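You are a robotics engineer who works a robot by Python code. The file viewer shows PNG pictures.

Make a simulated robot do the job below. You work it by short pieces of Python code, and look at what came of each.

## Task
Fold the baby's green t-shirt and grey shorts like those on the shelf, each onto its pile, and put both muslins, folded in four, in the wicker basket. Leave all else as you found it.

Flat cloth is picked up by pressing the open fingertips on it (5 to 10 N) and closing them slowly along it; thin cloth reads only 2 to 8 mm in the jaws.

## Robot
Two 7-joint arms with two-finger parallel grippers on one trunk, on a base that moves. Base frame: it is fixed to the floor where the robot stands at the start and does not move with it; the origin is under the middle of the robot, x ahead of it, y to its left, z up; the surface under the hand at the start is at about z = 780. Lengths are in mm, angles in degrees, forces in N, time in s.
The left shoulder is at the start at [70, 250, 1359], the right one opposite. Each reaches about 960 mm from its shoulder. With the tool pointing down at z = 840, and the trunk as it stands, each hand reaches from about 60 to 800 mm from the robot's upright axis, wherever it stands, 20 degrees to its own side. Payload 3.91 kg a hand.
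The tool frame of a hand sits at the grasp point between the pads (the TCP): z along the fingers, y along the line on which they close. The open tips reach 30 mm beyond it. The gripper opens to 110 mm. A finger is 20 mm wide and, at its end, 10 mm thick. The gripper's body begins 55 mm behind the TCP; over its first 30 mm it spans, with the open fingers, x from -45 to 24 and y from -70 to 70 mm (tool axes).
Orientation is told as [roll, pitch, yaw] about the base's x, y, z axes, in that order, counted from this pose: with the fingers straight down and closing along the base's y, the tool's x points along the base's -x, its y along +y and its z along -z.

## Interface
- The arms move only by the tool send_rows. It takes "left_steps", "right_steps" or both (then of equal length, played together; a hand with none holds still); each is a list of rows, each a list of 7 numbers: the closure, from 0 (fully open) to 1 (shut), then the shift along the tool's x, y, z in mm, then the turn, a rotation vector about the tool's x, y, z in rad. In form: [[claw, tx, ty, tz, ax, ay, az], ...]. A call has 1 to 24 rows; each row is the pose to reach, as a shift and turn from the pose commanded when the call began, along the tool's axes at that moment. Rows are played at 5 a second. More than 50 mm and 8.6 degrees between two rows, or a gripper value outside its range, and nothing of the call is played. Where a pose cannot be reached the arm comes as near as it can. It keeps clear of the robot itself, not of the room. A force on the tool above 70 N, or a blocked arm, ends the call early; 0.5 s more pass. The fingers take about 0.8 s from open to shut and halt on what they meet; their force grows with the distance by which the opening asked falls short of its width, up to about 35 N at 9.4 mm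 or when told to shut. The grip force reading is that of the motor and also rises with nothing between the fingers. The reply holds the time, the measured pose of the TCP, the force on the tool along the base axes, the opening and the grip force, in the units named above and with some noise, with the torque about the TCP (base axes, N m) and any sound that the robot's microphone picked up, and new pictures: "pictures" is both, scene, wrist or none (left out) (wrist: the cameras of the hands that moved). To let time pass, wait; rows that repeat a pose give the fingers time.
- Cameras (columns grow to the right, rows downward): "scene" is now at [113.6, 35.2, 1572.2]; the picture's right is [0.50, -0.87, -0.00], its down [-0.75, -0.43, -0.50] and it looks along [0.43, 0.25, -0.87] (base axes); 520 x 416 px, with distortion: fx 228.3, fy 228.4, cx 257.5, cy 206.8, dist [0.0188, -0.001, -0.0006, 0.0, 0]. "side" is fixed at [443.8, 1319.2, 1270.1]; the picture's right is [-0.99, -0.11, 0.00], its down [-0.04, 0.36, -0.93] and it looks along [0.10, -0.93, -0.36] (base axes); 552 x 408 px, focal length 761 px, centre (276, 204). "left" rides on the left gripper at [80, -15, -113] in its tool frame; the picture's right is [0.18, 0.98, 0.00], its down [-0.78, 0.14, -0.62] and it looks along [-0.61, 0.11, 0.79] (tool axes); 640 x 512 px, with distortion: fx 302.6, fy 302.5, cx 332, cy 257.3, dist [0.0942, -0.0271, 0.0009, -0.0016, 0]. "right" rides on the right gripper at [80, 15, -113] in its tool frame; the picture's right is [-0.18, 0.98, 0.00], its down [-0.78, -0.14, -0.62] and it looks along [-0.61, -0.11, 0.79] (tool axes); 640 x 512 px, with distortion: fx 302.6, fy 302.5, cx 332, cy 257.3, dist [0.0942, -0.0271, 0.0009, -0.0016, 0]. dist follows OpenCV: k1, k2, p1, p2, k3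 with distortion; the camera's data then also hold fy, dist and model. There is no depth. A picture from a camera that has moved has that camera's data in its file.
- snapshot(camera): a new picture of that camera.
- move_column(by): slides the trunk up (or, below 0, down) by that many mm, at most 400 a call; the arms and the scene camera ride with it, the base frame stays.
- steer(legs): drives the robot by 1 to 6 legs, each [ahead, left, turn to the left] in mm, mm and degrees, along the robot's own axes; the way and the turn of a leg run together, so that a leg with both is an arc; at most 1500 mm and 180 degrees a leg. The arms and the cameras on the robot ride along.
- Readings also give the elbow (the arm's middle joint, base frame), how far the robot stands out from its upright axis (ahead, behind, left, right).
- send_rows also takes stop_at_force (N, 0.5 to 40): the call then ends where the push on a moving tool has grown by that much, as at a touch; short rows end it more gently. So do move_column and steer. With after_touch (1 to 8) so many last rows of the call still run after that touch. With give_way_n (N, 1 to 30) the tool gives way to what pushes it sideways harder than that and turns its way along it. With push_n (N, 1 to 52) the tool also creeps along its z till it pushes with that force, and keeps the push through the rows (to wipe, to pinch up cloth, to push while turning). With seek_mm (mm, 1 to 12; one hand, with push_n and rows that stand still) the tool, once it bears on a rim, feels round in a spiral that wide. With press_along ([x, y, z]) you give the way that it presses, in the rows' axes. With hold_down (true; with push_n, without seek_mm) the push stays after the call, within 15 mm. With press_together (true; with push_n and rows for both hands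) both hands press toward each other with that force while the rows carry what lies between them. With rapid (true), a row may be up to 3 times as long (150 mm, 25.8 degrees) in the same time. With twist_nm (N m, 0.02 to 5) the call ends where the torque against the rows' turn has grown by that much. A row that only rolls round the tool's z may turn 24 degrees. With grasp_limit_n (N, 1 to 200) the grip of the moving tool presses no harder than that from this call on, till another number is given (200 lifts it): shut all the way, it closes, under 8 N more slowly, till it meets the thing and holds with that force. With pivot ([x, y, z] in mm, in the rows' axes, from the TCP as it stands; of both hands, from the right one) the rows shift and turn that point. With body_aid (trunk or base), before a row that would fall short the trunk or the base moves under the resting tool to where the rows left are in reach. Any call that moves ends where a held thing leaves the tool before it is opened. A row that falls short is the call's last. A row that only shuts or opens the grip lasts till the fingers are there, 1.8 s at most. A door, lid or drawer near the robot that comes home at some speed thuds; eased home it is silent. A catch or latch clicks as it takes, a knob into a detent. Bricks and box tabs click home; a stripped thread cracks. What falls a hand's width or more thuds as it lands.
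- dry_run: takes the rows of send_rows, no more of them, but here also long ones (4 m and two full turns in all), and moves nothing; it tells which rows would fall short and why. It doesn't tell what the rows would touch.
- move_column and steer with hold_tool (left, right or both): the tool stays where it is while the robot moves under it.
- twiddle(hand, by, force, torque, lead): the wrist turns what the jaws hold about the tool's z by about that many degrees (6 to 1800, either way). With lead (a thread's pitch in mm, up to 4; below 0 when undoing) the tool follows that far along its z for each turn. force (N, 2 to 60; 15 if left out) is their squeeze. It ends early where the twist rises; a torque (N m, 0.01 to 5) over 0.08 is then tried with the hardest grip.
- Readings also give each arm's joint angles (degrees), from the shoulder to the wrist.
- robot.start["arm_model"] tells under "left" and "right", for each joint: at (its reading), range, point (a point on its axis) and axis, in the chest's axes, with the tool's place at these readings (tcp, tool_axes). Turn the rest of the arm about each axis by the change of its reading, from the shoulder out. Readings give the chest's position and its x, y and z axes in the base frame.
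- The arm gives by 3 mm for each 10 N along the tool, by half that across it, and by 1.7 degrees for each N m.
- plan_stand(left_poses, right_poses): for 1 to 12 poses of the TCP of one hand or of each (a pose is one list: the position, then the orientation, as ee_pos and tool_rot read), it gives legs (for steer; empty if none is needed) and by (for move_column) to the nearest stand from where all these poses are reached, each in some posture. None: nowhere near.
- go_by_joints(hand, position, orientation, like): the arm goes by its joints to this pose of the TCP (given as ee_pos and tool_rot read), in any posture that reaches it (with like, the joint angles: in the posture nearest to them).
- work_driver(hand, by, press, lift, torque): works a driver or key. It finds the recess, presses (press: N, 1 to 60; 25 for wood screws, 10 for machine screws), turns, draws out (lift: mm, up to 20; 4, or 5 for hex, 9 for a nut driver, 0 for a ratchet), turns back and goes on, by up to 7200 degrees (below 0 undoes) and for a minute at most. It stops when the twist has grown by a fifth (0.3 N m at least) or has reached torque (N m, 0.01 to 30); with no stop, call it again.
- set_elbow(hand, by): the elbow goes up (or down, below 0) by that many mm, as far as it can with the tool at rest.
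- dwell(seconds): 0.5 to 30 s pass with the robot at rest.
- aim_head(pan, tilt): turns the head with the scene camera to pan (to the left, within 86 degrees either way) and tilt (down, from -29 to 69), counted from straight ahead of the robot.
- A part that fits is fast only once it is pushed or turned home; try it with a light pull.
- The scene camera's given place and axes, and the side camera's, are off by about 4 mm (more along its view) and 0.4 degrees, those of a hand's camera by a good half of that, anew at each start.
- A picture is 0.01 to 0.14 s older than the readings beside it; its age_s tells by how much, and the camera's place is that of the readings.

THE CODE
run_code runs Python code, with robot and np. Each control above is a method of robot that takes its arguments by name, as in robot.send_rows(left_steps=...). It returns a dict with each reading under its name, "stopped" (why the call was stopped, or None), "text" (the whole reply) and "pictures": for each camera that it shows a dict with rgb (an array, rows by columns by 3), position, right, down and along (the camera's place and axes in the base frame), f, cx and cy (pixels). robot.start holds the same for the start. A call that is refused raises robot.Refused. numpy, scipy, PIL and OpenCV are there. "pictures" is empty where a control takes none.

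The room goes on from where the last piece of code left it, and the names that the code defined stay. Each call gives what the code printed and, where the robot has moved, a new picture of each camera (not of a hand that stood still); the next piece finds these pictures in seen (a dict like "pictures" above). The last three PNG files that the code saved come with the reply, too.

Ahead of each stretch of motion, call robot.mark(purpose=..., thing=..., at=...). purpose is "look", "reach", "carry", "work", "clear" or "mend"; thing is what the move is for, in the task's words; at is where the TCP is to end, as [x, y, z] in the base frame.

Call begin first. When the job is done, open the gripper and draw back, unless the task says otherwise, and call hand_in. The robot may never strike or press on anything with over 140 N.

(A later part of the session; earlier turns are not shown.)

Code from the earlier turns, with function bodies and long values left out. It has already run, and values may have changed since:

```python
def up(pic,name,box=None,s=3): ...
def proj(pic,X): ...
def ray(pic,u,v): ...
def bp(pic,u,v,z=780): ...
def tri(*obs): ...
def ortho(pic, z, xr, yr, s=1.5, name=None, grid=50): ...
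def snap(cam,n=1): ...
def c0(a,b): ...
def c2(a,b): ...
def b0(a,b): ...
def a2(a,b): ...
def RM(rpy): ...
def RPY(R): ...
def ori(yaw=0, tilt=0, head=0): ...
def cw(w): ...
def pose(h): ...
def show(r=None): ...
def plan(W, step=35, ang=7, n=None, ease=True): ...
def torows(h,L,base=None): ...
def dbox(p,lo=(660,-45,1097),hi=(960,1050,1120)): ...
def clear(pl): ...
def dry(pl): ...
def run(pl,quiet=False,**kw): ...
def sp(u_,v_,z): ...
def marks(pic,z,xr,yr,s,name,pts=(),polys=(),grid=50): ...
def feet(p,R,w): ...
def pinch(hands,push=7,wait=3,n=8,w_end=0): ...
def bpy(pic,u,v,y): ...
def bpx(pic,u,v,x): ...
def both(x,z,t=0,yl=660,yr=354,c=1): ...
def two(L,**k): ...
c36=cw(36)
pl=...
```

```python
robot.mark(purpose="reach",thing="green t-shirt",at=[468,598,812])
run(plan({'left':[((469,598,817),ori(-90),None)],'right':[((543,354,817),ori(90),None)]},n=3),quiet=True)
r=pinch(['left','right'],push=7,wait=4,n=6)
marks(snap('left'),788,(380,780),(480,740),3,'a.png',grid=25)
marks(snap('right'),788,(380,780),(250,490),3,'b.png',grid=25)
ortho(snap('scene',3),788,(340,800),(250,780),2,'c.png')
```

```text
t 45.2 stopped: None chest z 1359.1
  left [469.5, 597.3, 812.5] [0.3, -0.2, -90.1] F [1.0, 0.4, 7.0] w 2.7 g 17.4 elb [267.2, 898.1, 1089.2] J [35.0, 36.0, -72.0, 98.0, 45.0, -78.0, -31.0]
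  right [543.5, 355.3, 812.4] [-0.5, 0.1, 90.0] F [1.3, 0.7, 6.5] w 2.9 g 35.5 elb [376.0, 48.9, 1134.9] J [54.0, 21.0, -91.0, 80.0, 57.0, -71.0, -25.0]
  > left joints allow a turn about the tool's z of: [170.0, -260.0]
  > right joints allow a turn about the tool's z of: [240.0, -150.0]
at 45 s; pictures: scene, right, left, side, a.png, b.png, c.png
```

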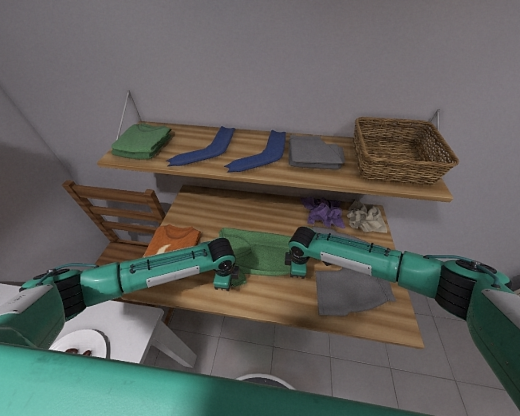

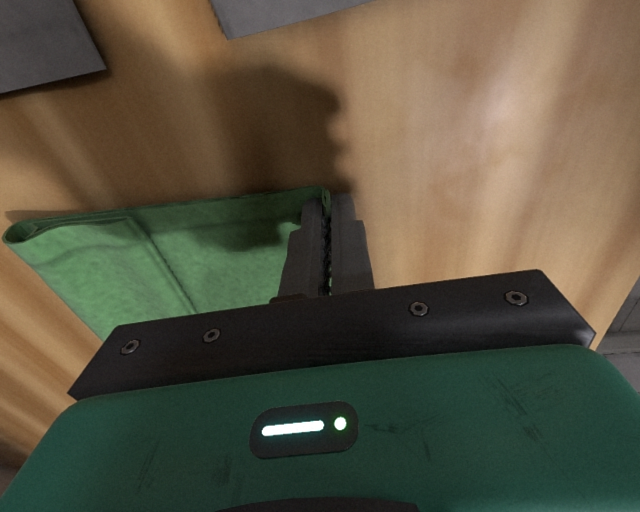

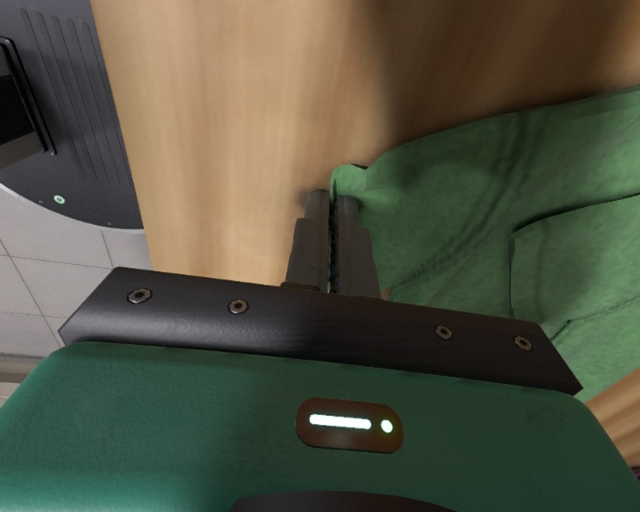

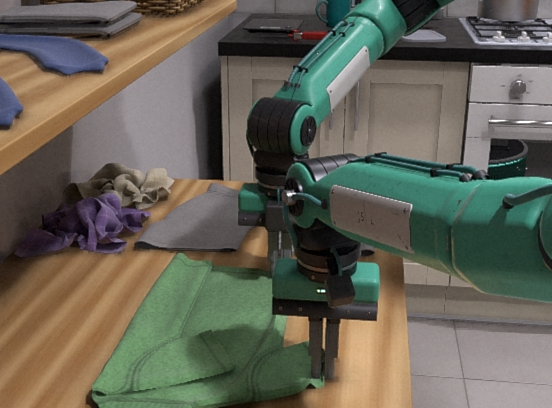

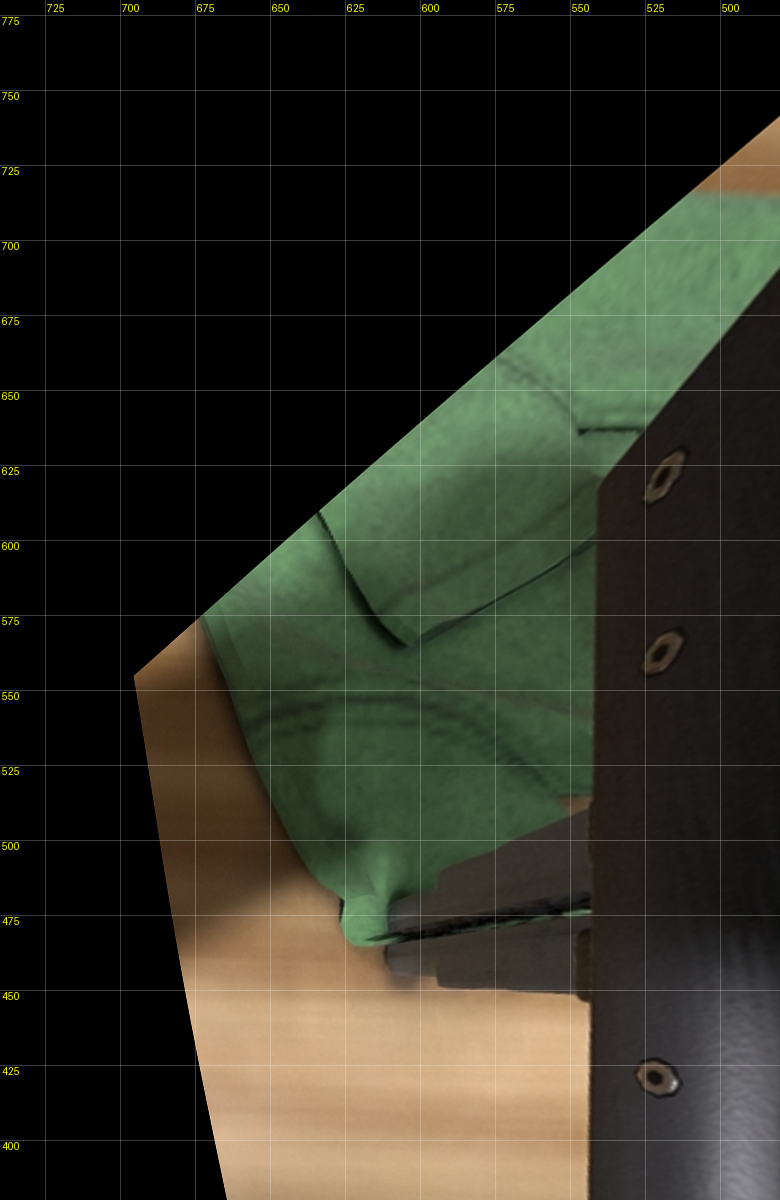

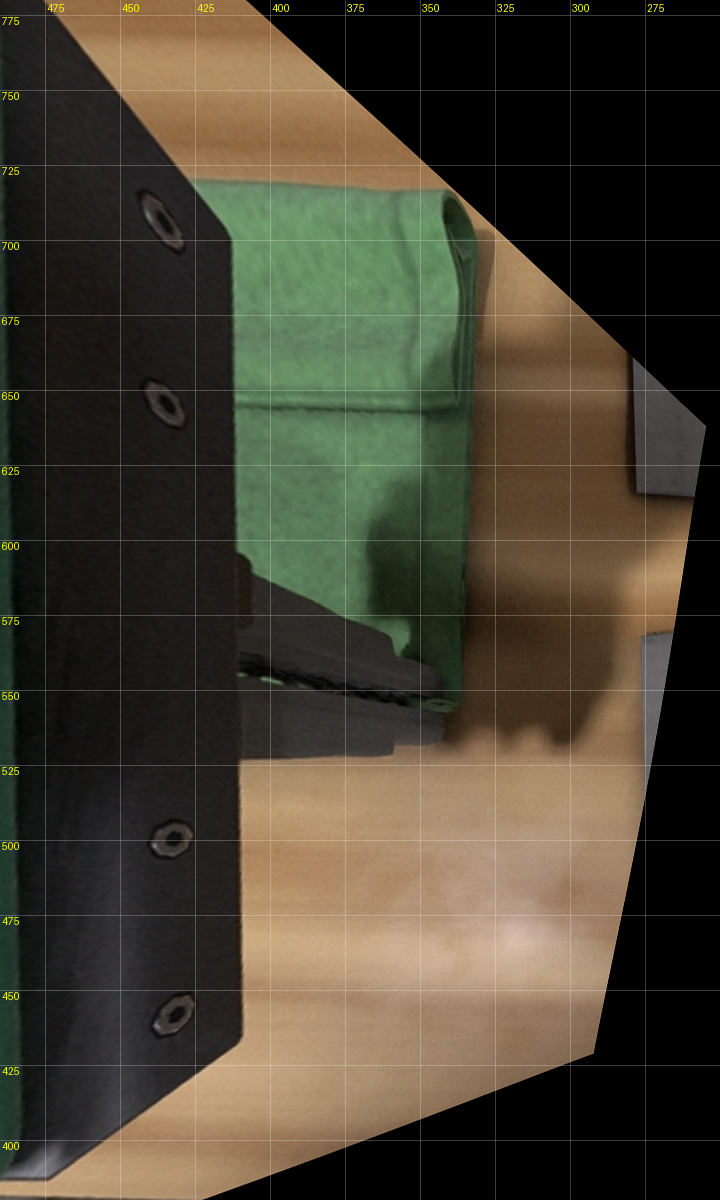

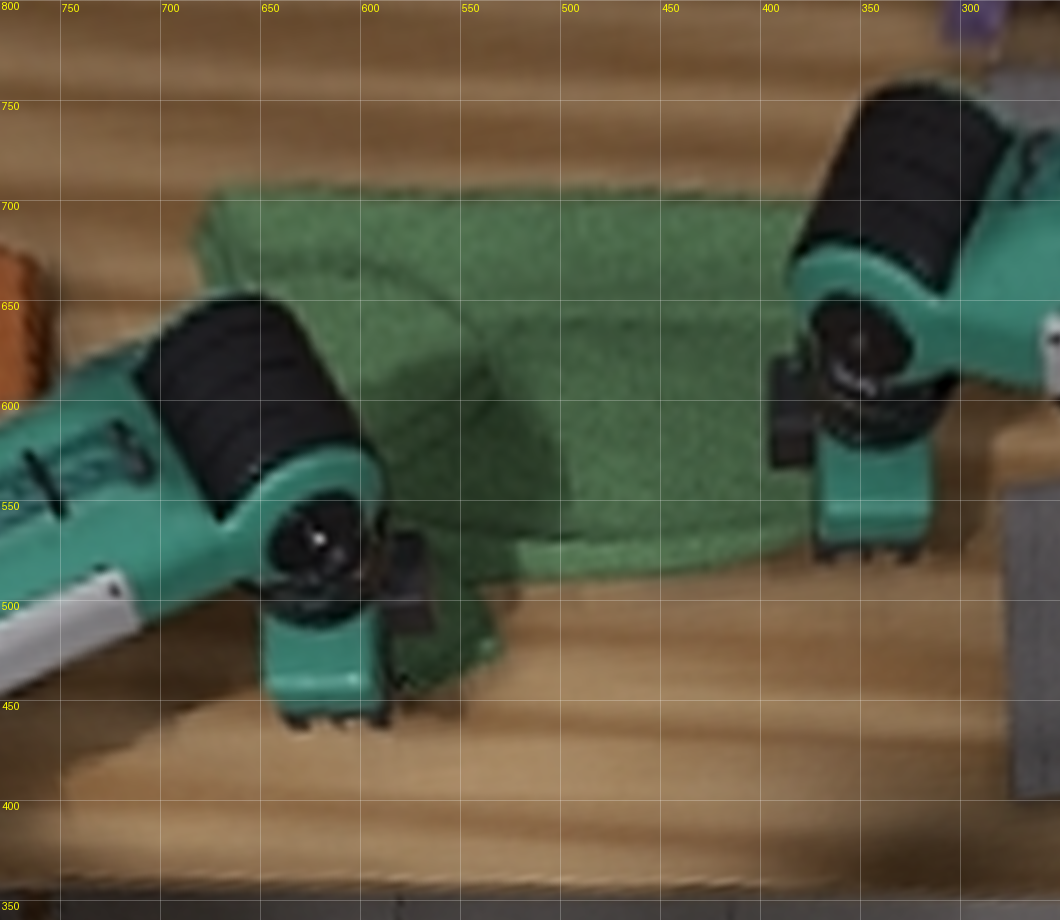

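```python
pl=plan({'left':[((500,598,860),ori(-90,4),1),((566,598,893),ori(-90,12),1),((628,598,866),ori(-90,14),1),((660,598,828),ori(-90,6),1)],
         'right':[((549,355,828),ori(90),1),((567,355,837),ori(90),1),((584,355,832),ori(90),1),((595,355,824),ori(90),1)]},step=20)
dry(pl)
robot.mark(purpose="work",thing="green t-shirt",at=[660,598,828])
r=run(pl)
marks(snap('left'),792,(480,800),(480,740),3,'a.png',grid=25)
marks(snap('right'),792,(480,800),(250,490),3,'b.png',grid=25)
ortho(snap('scene',3),792,(340,800),(250,780),2,'c.png')
```

```text
left rows 14 wrist-shelf 78 cam-shelf 144 body-shelf 82 | min z cam 934 body 875 tips 792
right rows 14 wrist-shelf 105 cam-shelf 177 body-shelf 142 | min z cam 929 body 870 tips 786
every row is in reach
t 48.6 stopped: None chest z 1359.3
  left [659.5, 599.4, 824.2] [5.6, 0.1, -89.9] F [-0.3, -0.3, 0.1] w 2.7 g 16.7 elb [351.0, 815.1, 1110.0] J [47.0, 23.0, -68.0, 66.0, 49.0, -73.0, -49.0]
  right [593.6, 354.4, 820.2] [0.4, -0.2, 90.0] F [-0.1, -0.1, 0.3] w 2.9 g 34.6 elb [388.9, 71.1, 1141.9] J [56.0, 18.0, -89.0, 71.0, 62.0, -71.0, -33.0]
  > left joints allow a turn about the tool's z of: [130.0, -260.0]
  > right joints allow a turn about the tool's z of: [240.0, -140.0]
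at 49 s; pictures: scene, right, left, side, a.png, b.png, c.png
```

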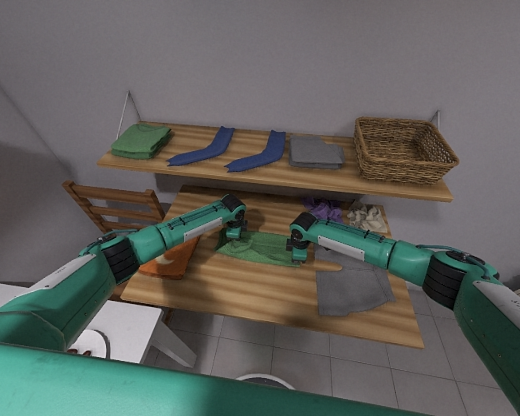

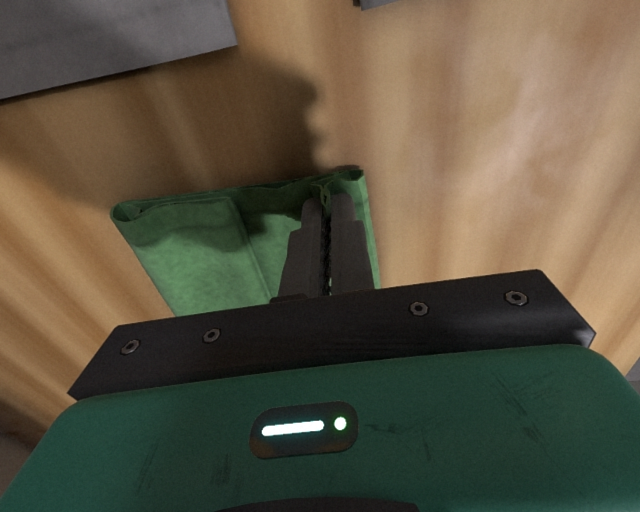

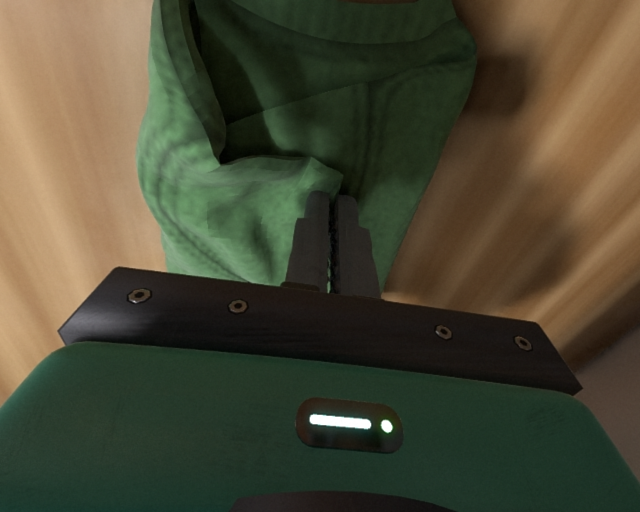

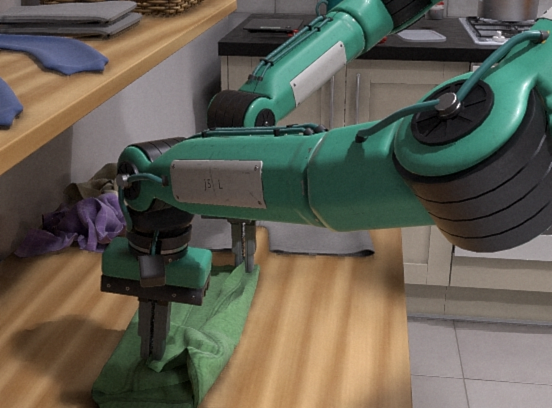

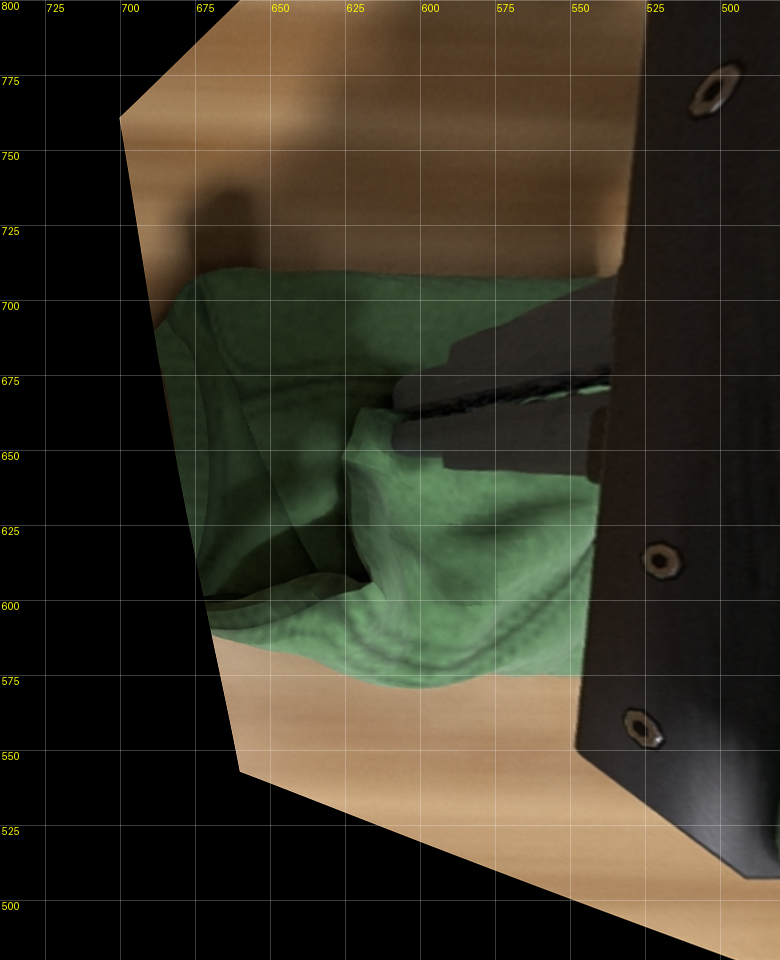

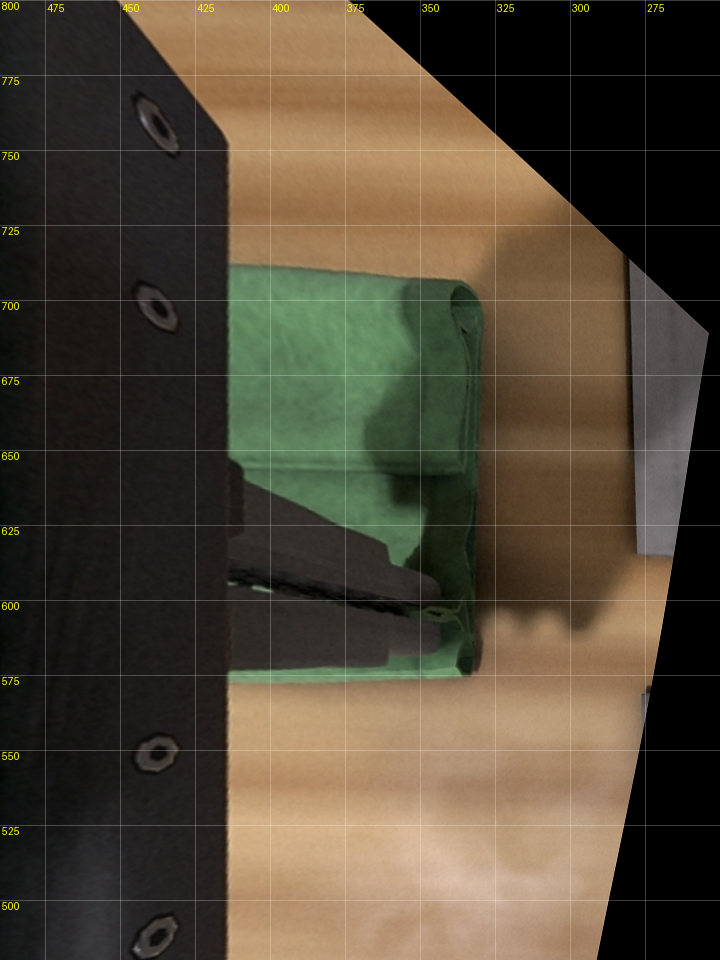

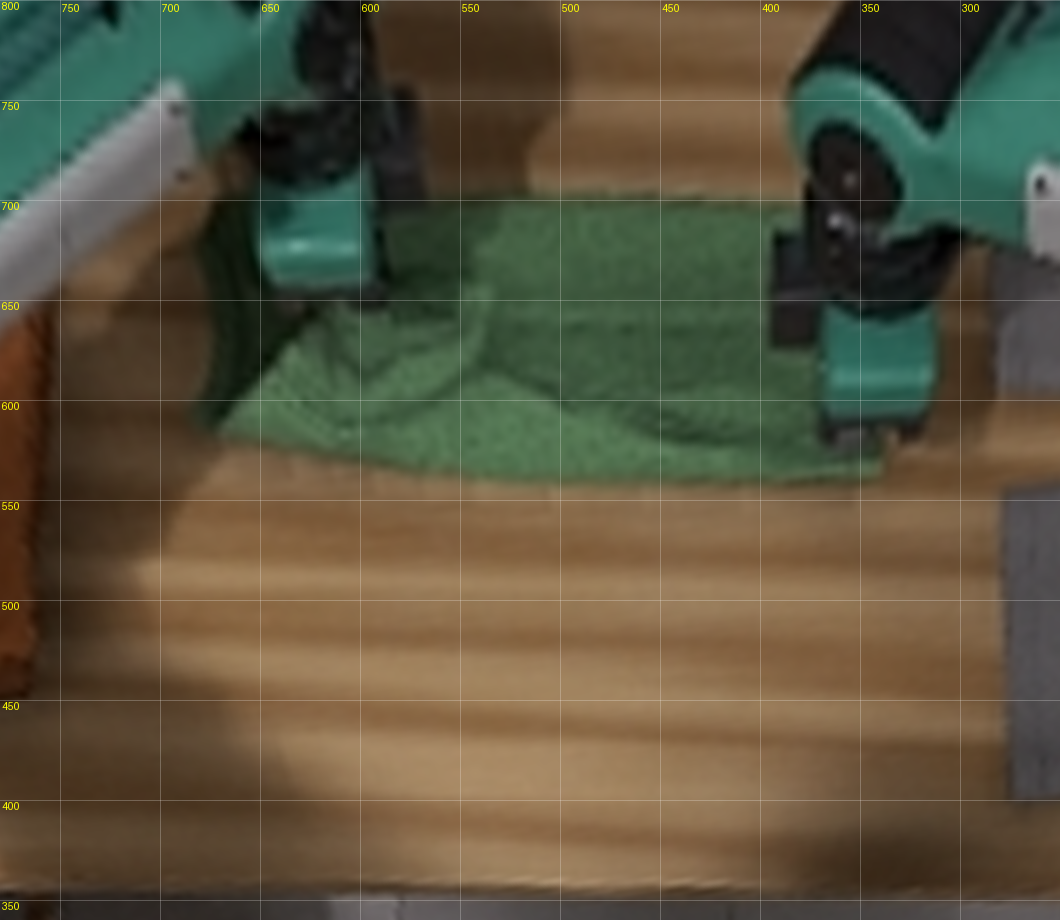

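```python
pl=plan({'left':[((679,602,827),ori(-90,8),1)],'right':[((599,355,823),ori(90),1)]},n=3)
r=run(pl,quiet=True)
up(snap('left'),'a.png',(100,0,500,300),3)
robot.mark(purpose="clear",thing="green t-shirt",at=[660,602,865])
c20=cw(20)
run(plan({'left':[(None,None,c20)],'right':[(None,None,c20)]},n=2),quiet=True)
pl=plan({'left':[((688,602,832),ori(-90,18),c20),((680,604,852),ori(-90,24),c20),((630,640,875),ori(-90,20),c20)],
         'right':[((625,355,826),ori(90,6),c20),((632,352,850),ori(90,12),c20),((600,345,880),ori(90,14),c20)]},step=22)
clear(pl)
r=run(pl)
ortho(snap('scene',3),792,(340,800),(250,780),2,'c.png')
```

```text
left rows 7 wrist-shelf 85 cam-shelf 141 body-shelf 85 | min z cam 935 body 863 tips 794
right rows 7 wrist-shelf 88 cam-shelf 142 body-shelf 86 | min z cam 936 body 873 tips 792
t 53.3 stopped: None chest z 1358.8
  left [629.8, 640.7, 874.8] [19.9, -0.1, -90.2] F [0.1, -0.3, -0.1] w 19.5 g 0.0 elb [305.0, 899.9, 1124.0] J [44.0, 36.0, -68.0, 89.0, 38.0, -68.0, -38.0]
  right [599.5, 343.6, 879.6] [-14.1, -0.2, 90.0] F [0.0, 0.5, -0.5] w 19.9 g 0.0 elb [387.1, 25.0, 1168.0] J [59.0, 25.0, -90.0, 87.0, 48.0, -70.0, -20.0]
  > left joints allow a turn about the tool's z of: [170.0, -260.0]
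  > right joints allow a turn about the tool's z of: [240.0, -170.0]
at 53 s; pictures: scene, right, left, side, a.png, c.png
```

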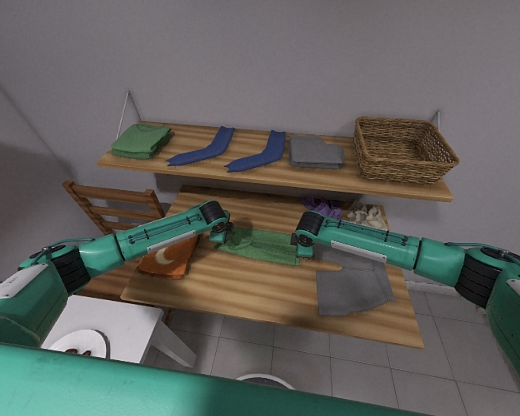

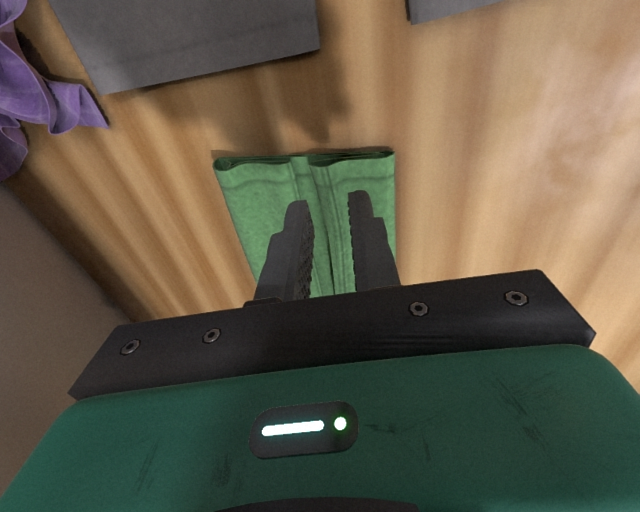

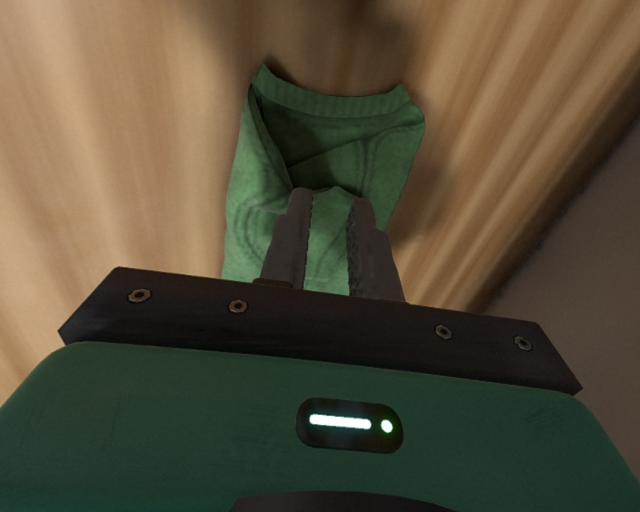

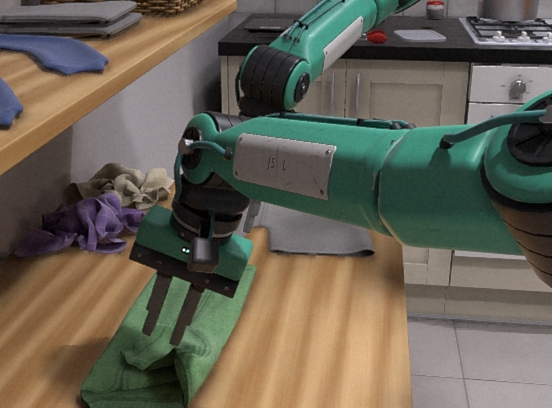

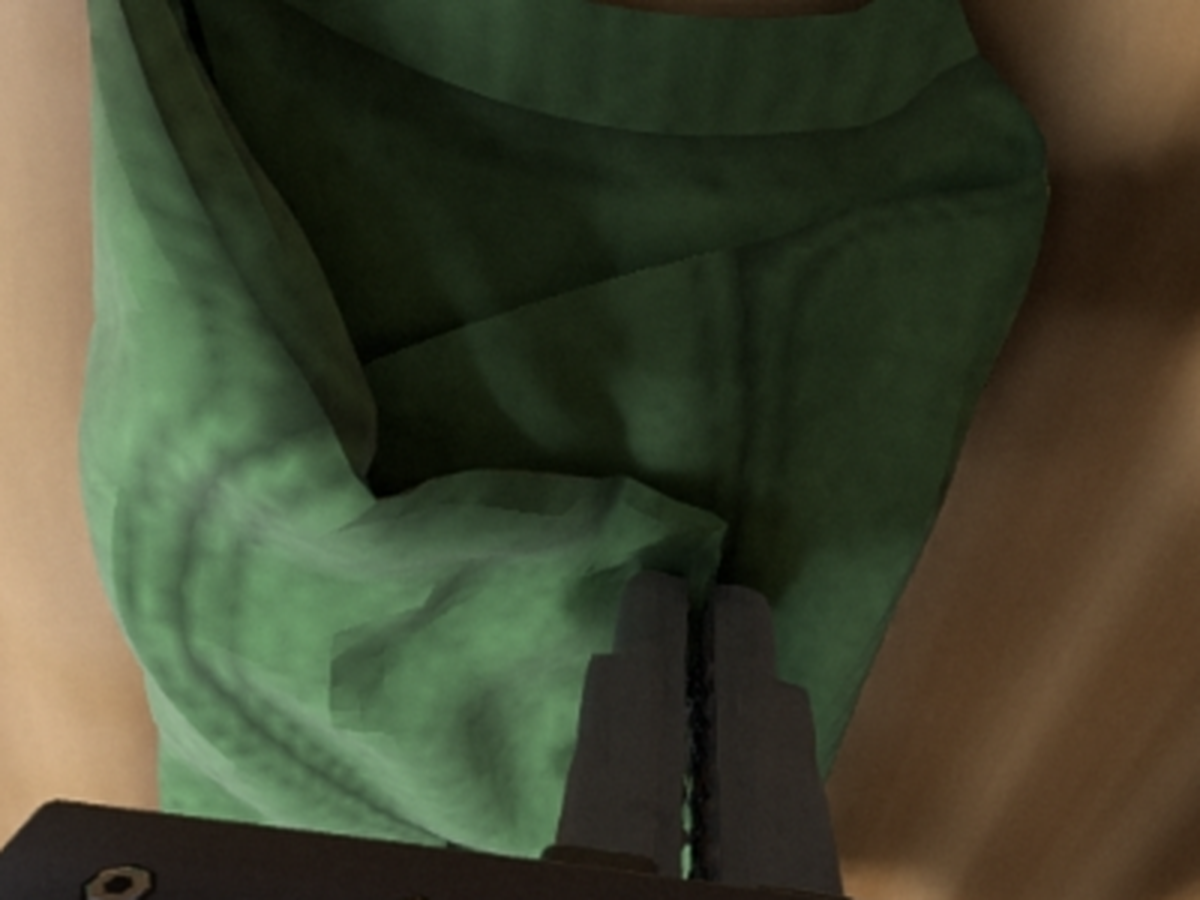

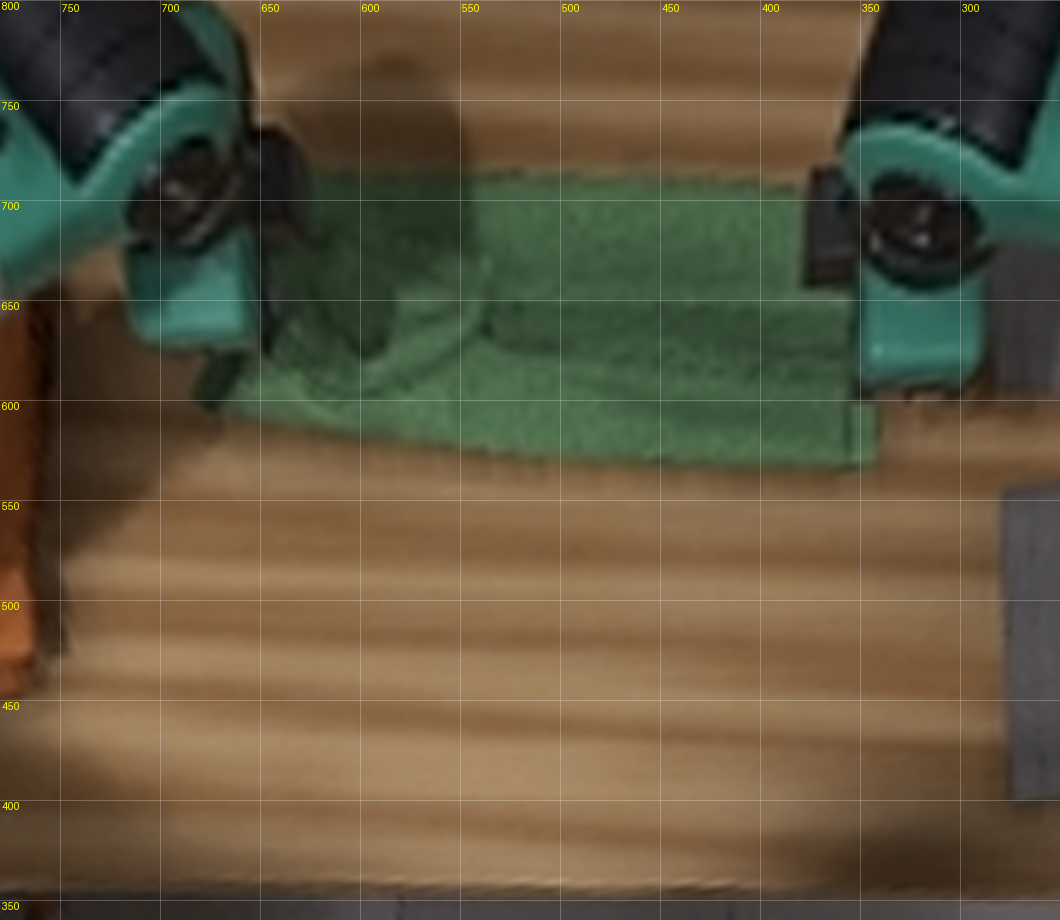

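```python
Dd=snap('side',3); Ll=snap('left',3); Ss=snap('scene',5)
up(Dd,'a.png',(70,260,270,408),6.5)
up(Ll,'b.png',(200,40,450,300),4.5)
up(Ss,'c.png',(205,215,315,275),12)
print(tri((Dd,177,349),(Ll,292,185)))
```

```text
(array([616.9, 656.9, 848.6]), [1.4, 1.4])
at 53 s; pictures: a.png, b.png, c.png
```

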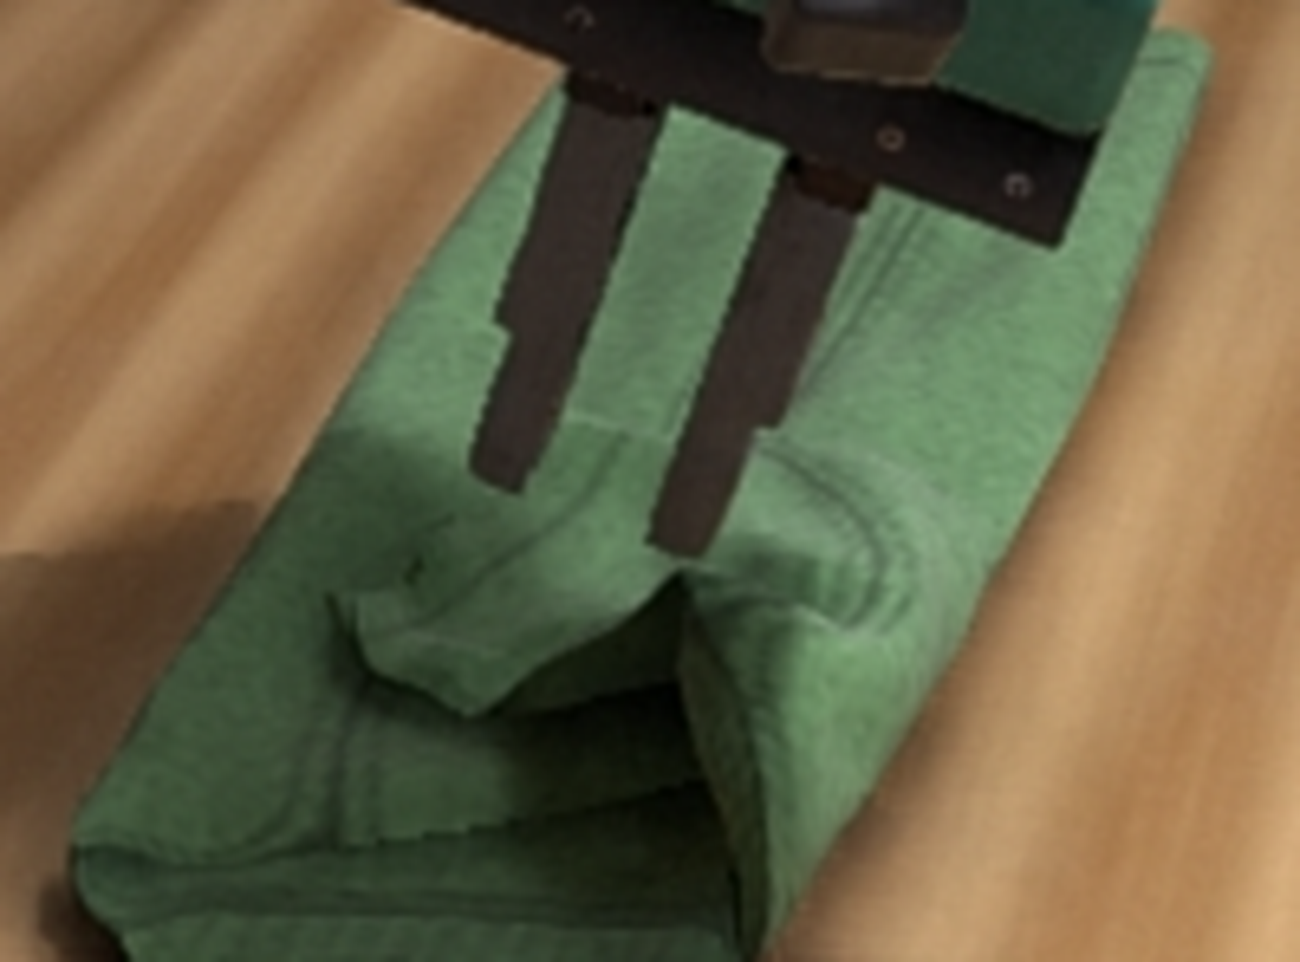

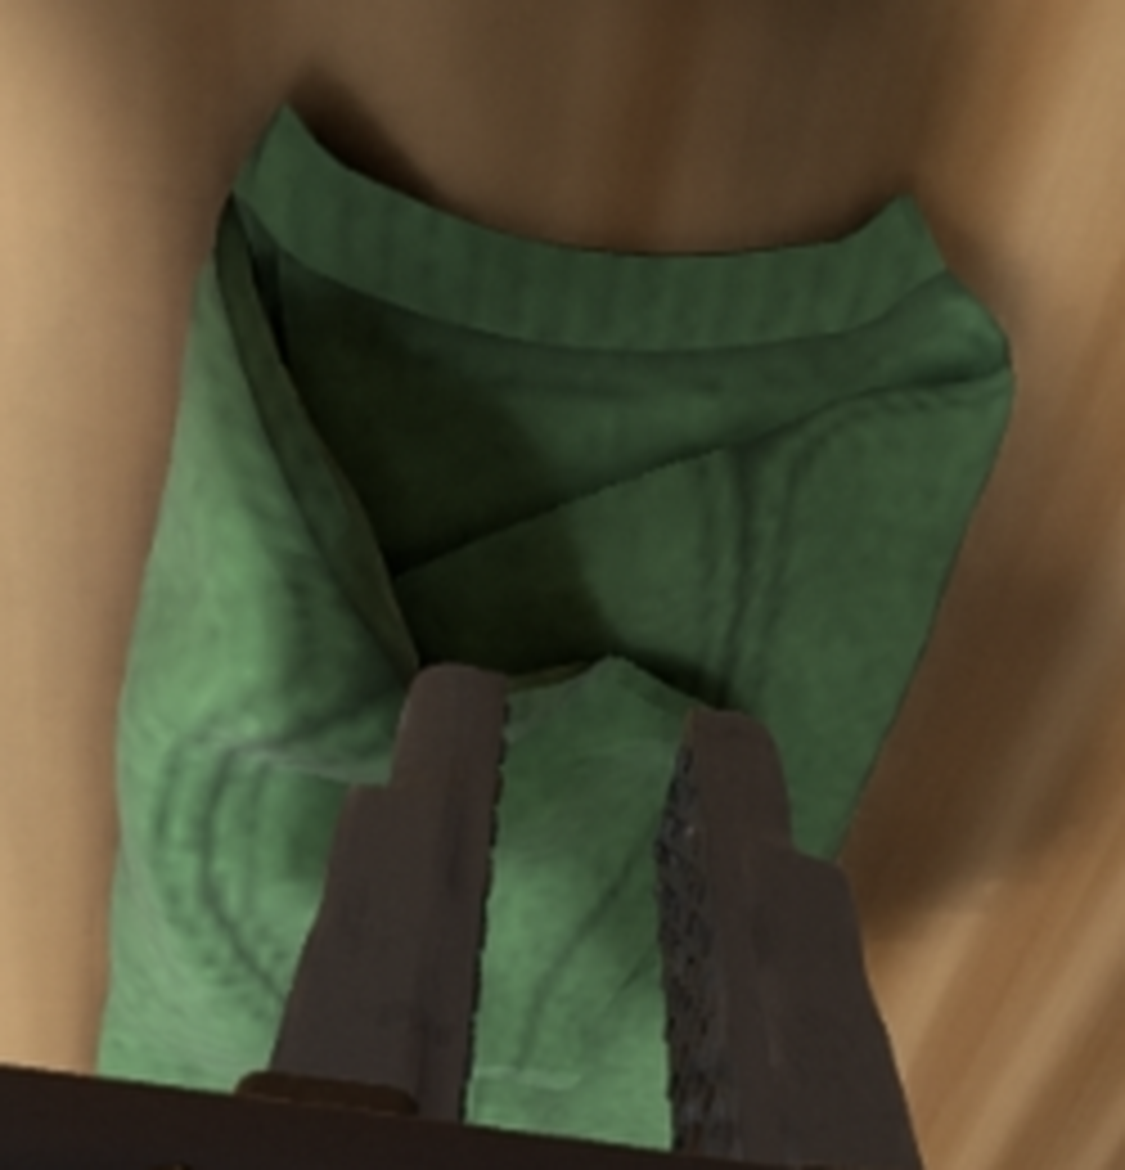

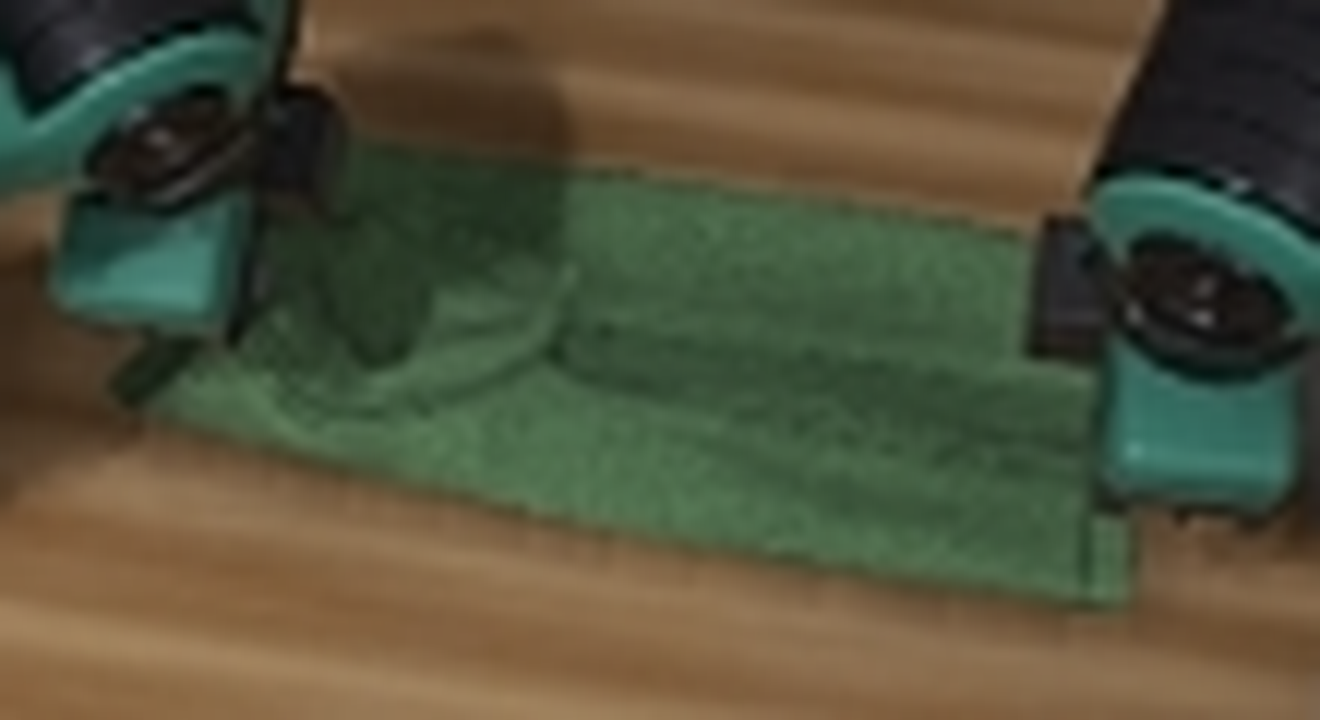

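```python
for y in (600,615,630): 
    p=bpy(Dd,175,347.3,y); print(p,proj(Ll,p).round(),proj(Ss,p).round(1))
print('sleeve tip',tri((Dd,70+330/6.5,260+598/6.5),(Ll,200+725/4.5,40+712/4.5)))
print('seam kink',tri((Dd,70+470/6.5,260+715/6.5),(Ll,200+612/4.5,40+656/4.5)))
print('far shoulder',tri((Dd,70+75/6.5,260+845/6.5),(Ll,200+1012/4.5,40+368/4.5)))
print('neck peaks',bp(Ll,200+287/4.5,40+103/4.5,787).round(),bp(Ll,200+905/4.5,40+197/4.5,787).round())
Rr=snap('right',2)
marks(Rr,788,(540,760),(280,480),4,'a.png',grid=25)
```

```text
[635. 600. 815.] [300. 239.] [235.2 239. ]
[631. 615. 824.] [300. 229.] [231.2 238.2]
[627. 630. 834.] [301. 217.] [227.  237.1]
sleeve tip (array([680.5, 630.8, 819.6]), [8.3, 8.3])
seam kink (array([661.7, 633.9, 804.1]), [2.6, 2.6])
far shoulder (array([714.7, 677.2, 803.7]), [2.6, 2.6])
neck peaks [613. 694. 787.] [697. 694. 787.]
at 53 s; pictures: a.png
```

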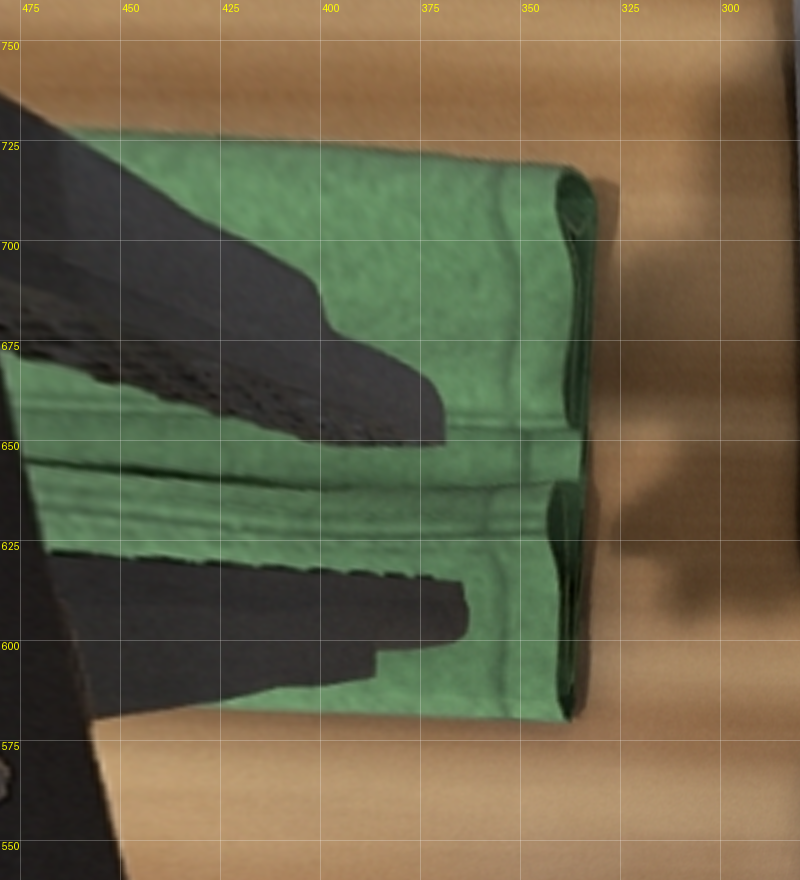

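```python
pl=plan({'left':[((618,606,868),ori(-90,14),c20),((625,628,842),ori(-90,7),c20),((632,648,823),ori(-90,0),c20)],
         'right':[((560,280,900),ori(70,10),c20),((520,200,920),ori(50,5),cw(30)),((490,140,930),ori(35,0),cw(36))]},step=40)
dry(pl)
robot.mark(purpose="work",thing="green t-shirt",at=[632,648,823])
r=run(pl)
```

```text
left rows 10 wrist-shelf 87 cam-shelf 147 body-shelf 86 | min z cam 936 body 878 tips 793
right rows 10 wrist-shelf 115 cam-shelf 156 body-shelf 76 | min z cam 988 body 920 tips 849
every row is in reach
t 56.4 stopped: None chest z 1359.2
  left [631.1, 647.2, 822.6] [-0.1, -0.1, -89.9] F [-0.1, -0.4, 0.3] w 19.5 g 0.1 elb [335.1, 851.9, 1115.0] J [46.0, 29.0, -67.0, 70.0, 55.0, -76.0, -52.0]
  right [491.4, 140.4, 930.6] [0.0, 0.0, 35.3] F [0.3, 0.2, 0.0] w 35.1 g 0.0 elb [262.9, -141.0, 1211.0] J [52.0, 55.0, -79.0, 109.0, 63.0, -78.0, 19.0]
  > left joints allow a turn about the tool's z of: [120.0, -270.0]
  > right joints allow a turn about the tool's z of: [160.0, -200.0]
at 57 s; pictures: scene, right, left, side
```

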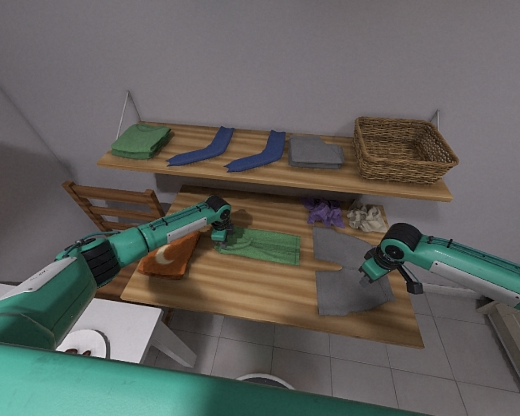

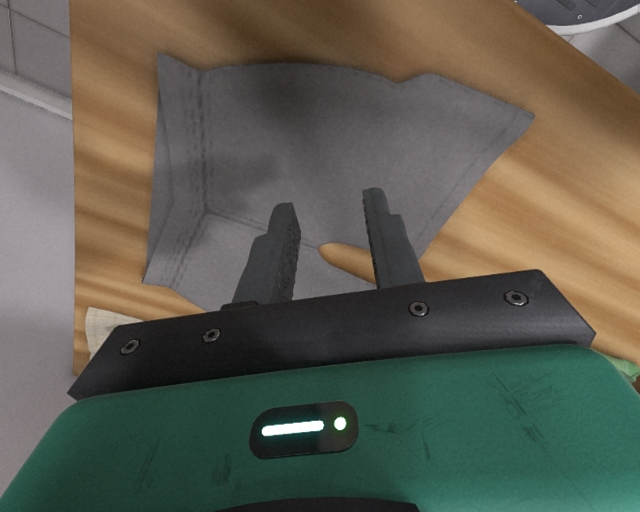

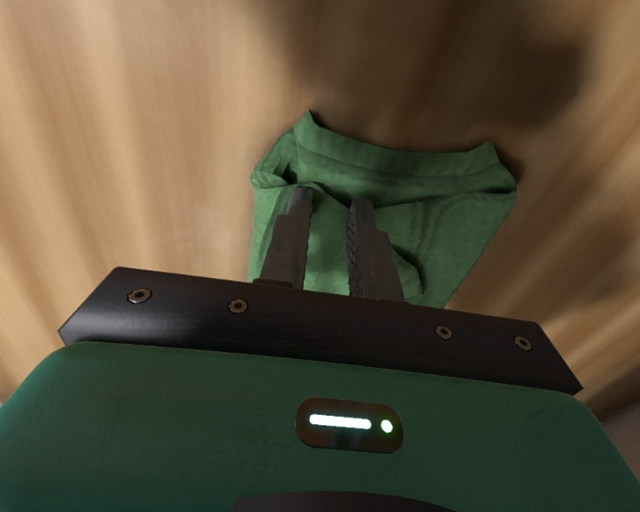

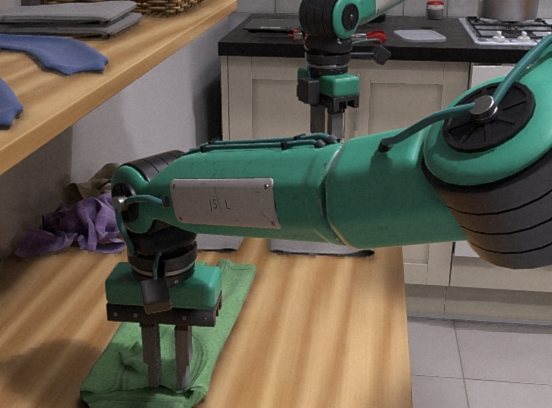

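```python
pl=plan({'left':[((628,645,862),ori(-88,12),c20),((625,500,870),ori(-45,16,-20),cw(30)),((647,349,842),ori(0,10,-30),c36)]},step=40)
dry(pl)
robot.mark(purpose="reach",thing="green t-shirt",at=[647,349,842])
r=run(pl)
Dd=snap('side',2); Ll=snap('left',2); Ss=snap('scene',4)
up(Dd,'a.png',(70,240,270,408),5)
marks(Ll,788,(540,760),(280,480),4,'b.png',polys=feet(*pose('left'),36),grid=25)
ortho(Ss,792,(440,800),(250,780),2,'c.png')
```

```text
left rows 16 wrist-shelf 79 cam-shelf 146 body-shelf 91 | min z cam 943 body 886 tips 805
every row is in reach
t 60.2 stopped: None chest z 1358.4
  left [647.3, 349.0, 841.3] [-4.5, -8.9, 0.5] F [0.2, 0.1, -0.1] w 34.6 g 0.1 elb [343.2, 614.9, 1072.0] J [42.0, -7.0, -52.0, 53.0, 25.0, -77.0, 45.0]
  right [491.1, 140.2, 930.4] [0.1, 0.0, 35.3] F [0.1, 0.1, 0.0] w 35.1 g 0.2 elb [264.1, -139.9, 1210.0] J [52.0, 55.0, -79.0, 109.0, 63.0, -78.0, 19.0]
  > left joints allow a turn about the tool's z of: [230.0, -90.0]
at 60 s; pictures: scene, left, side, a.png, b.png, c.png
```

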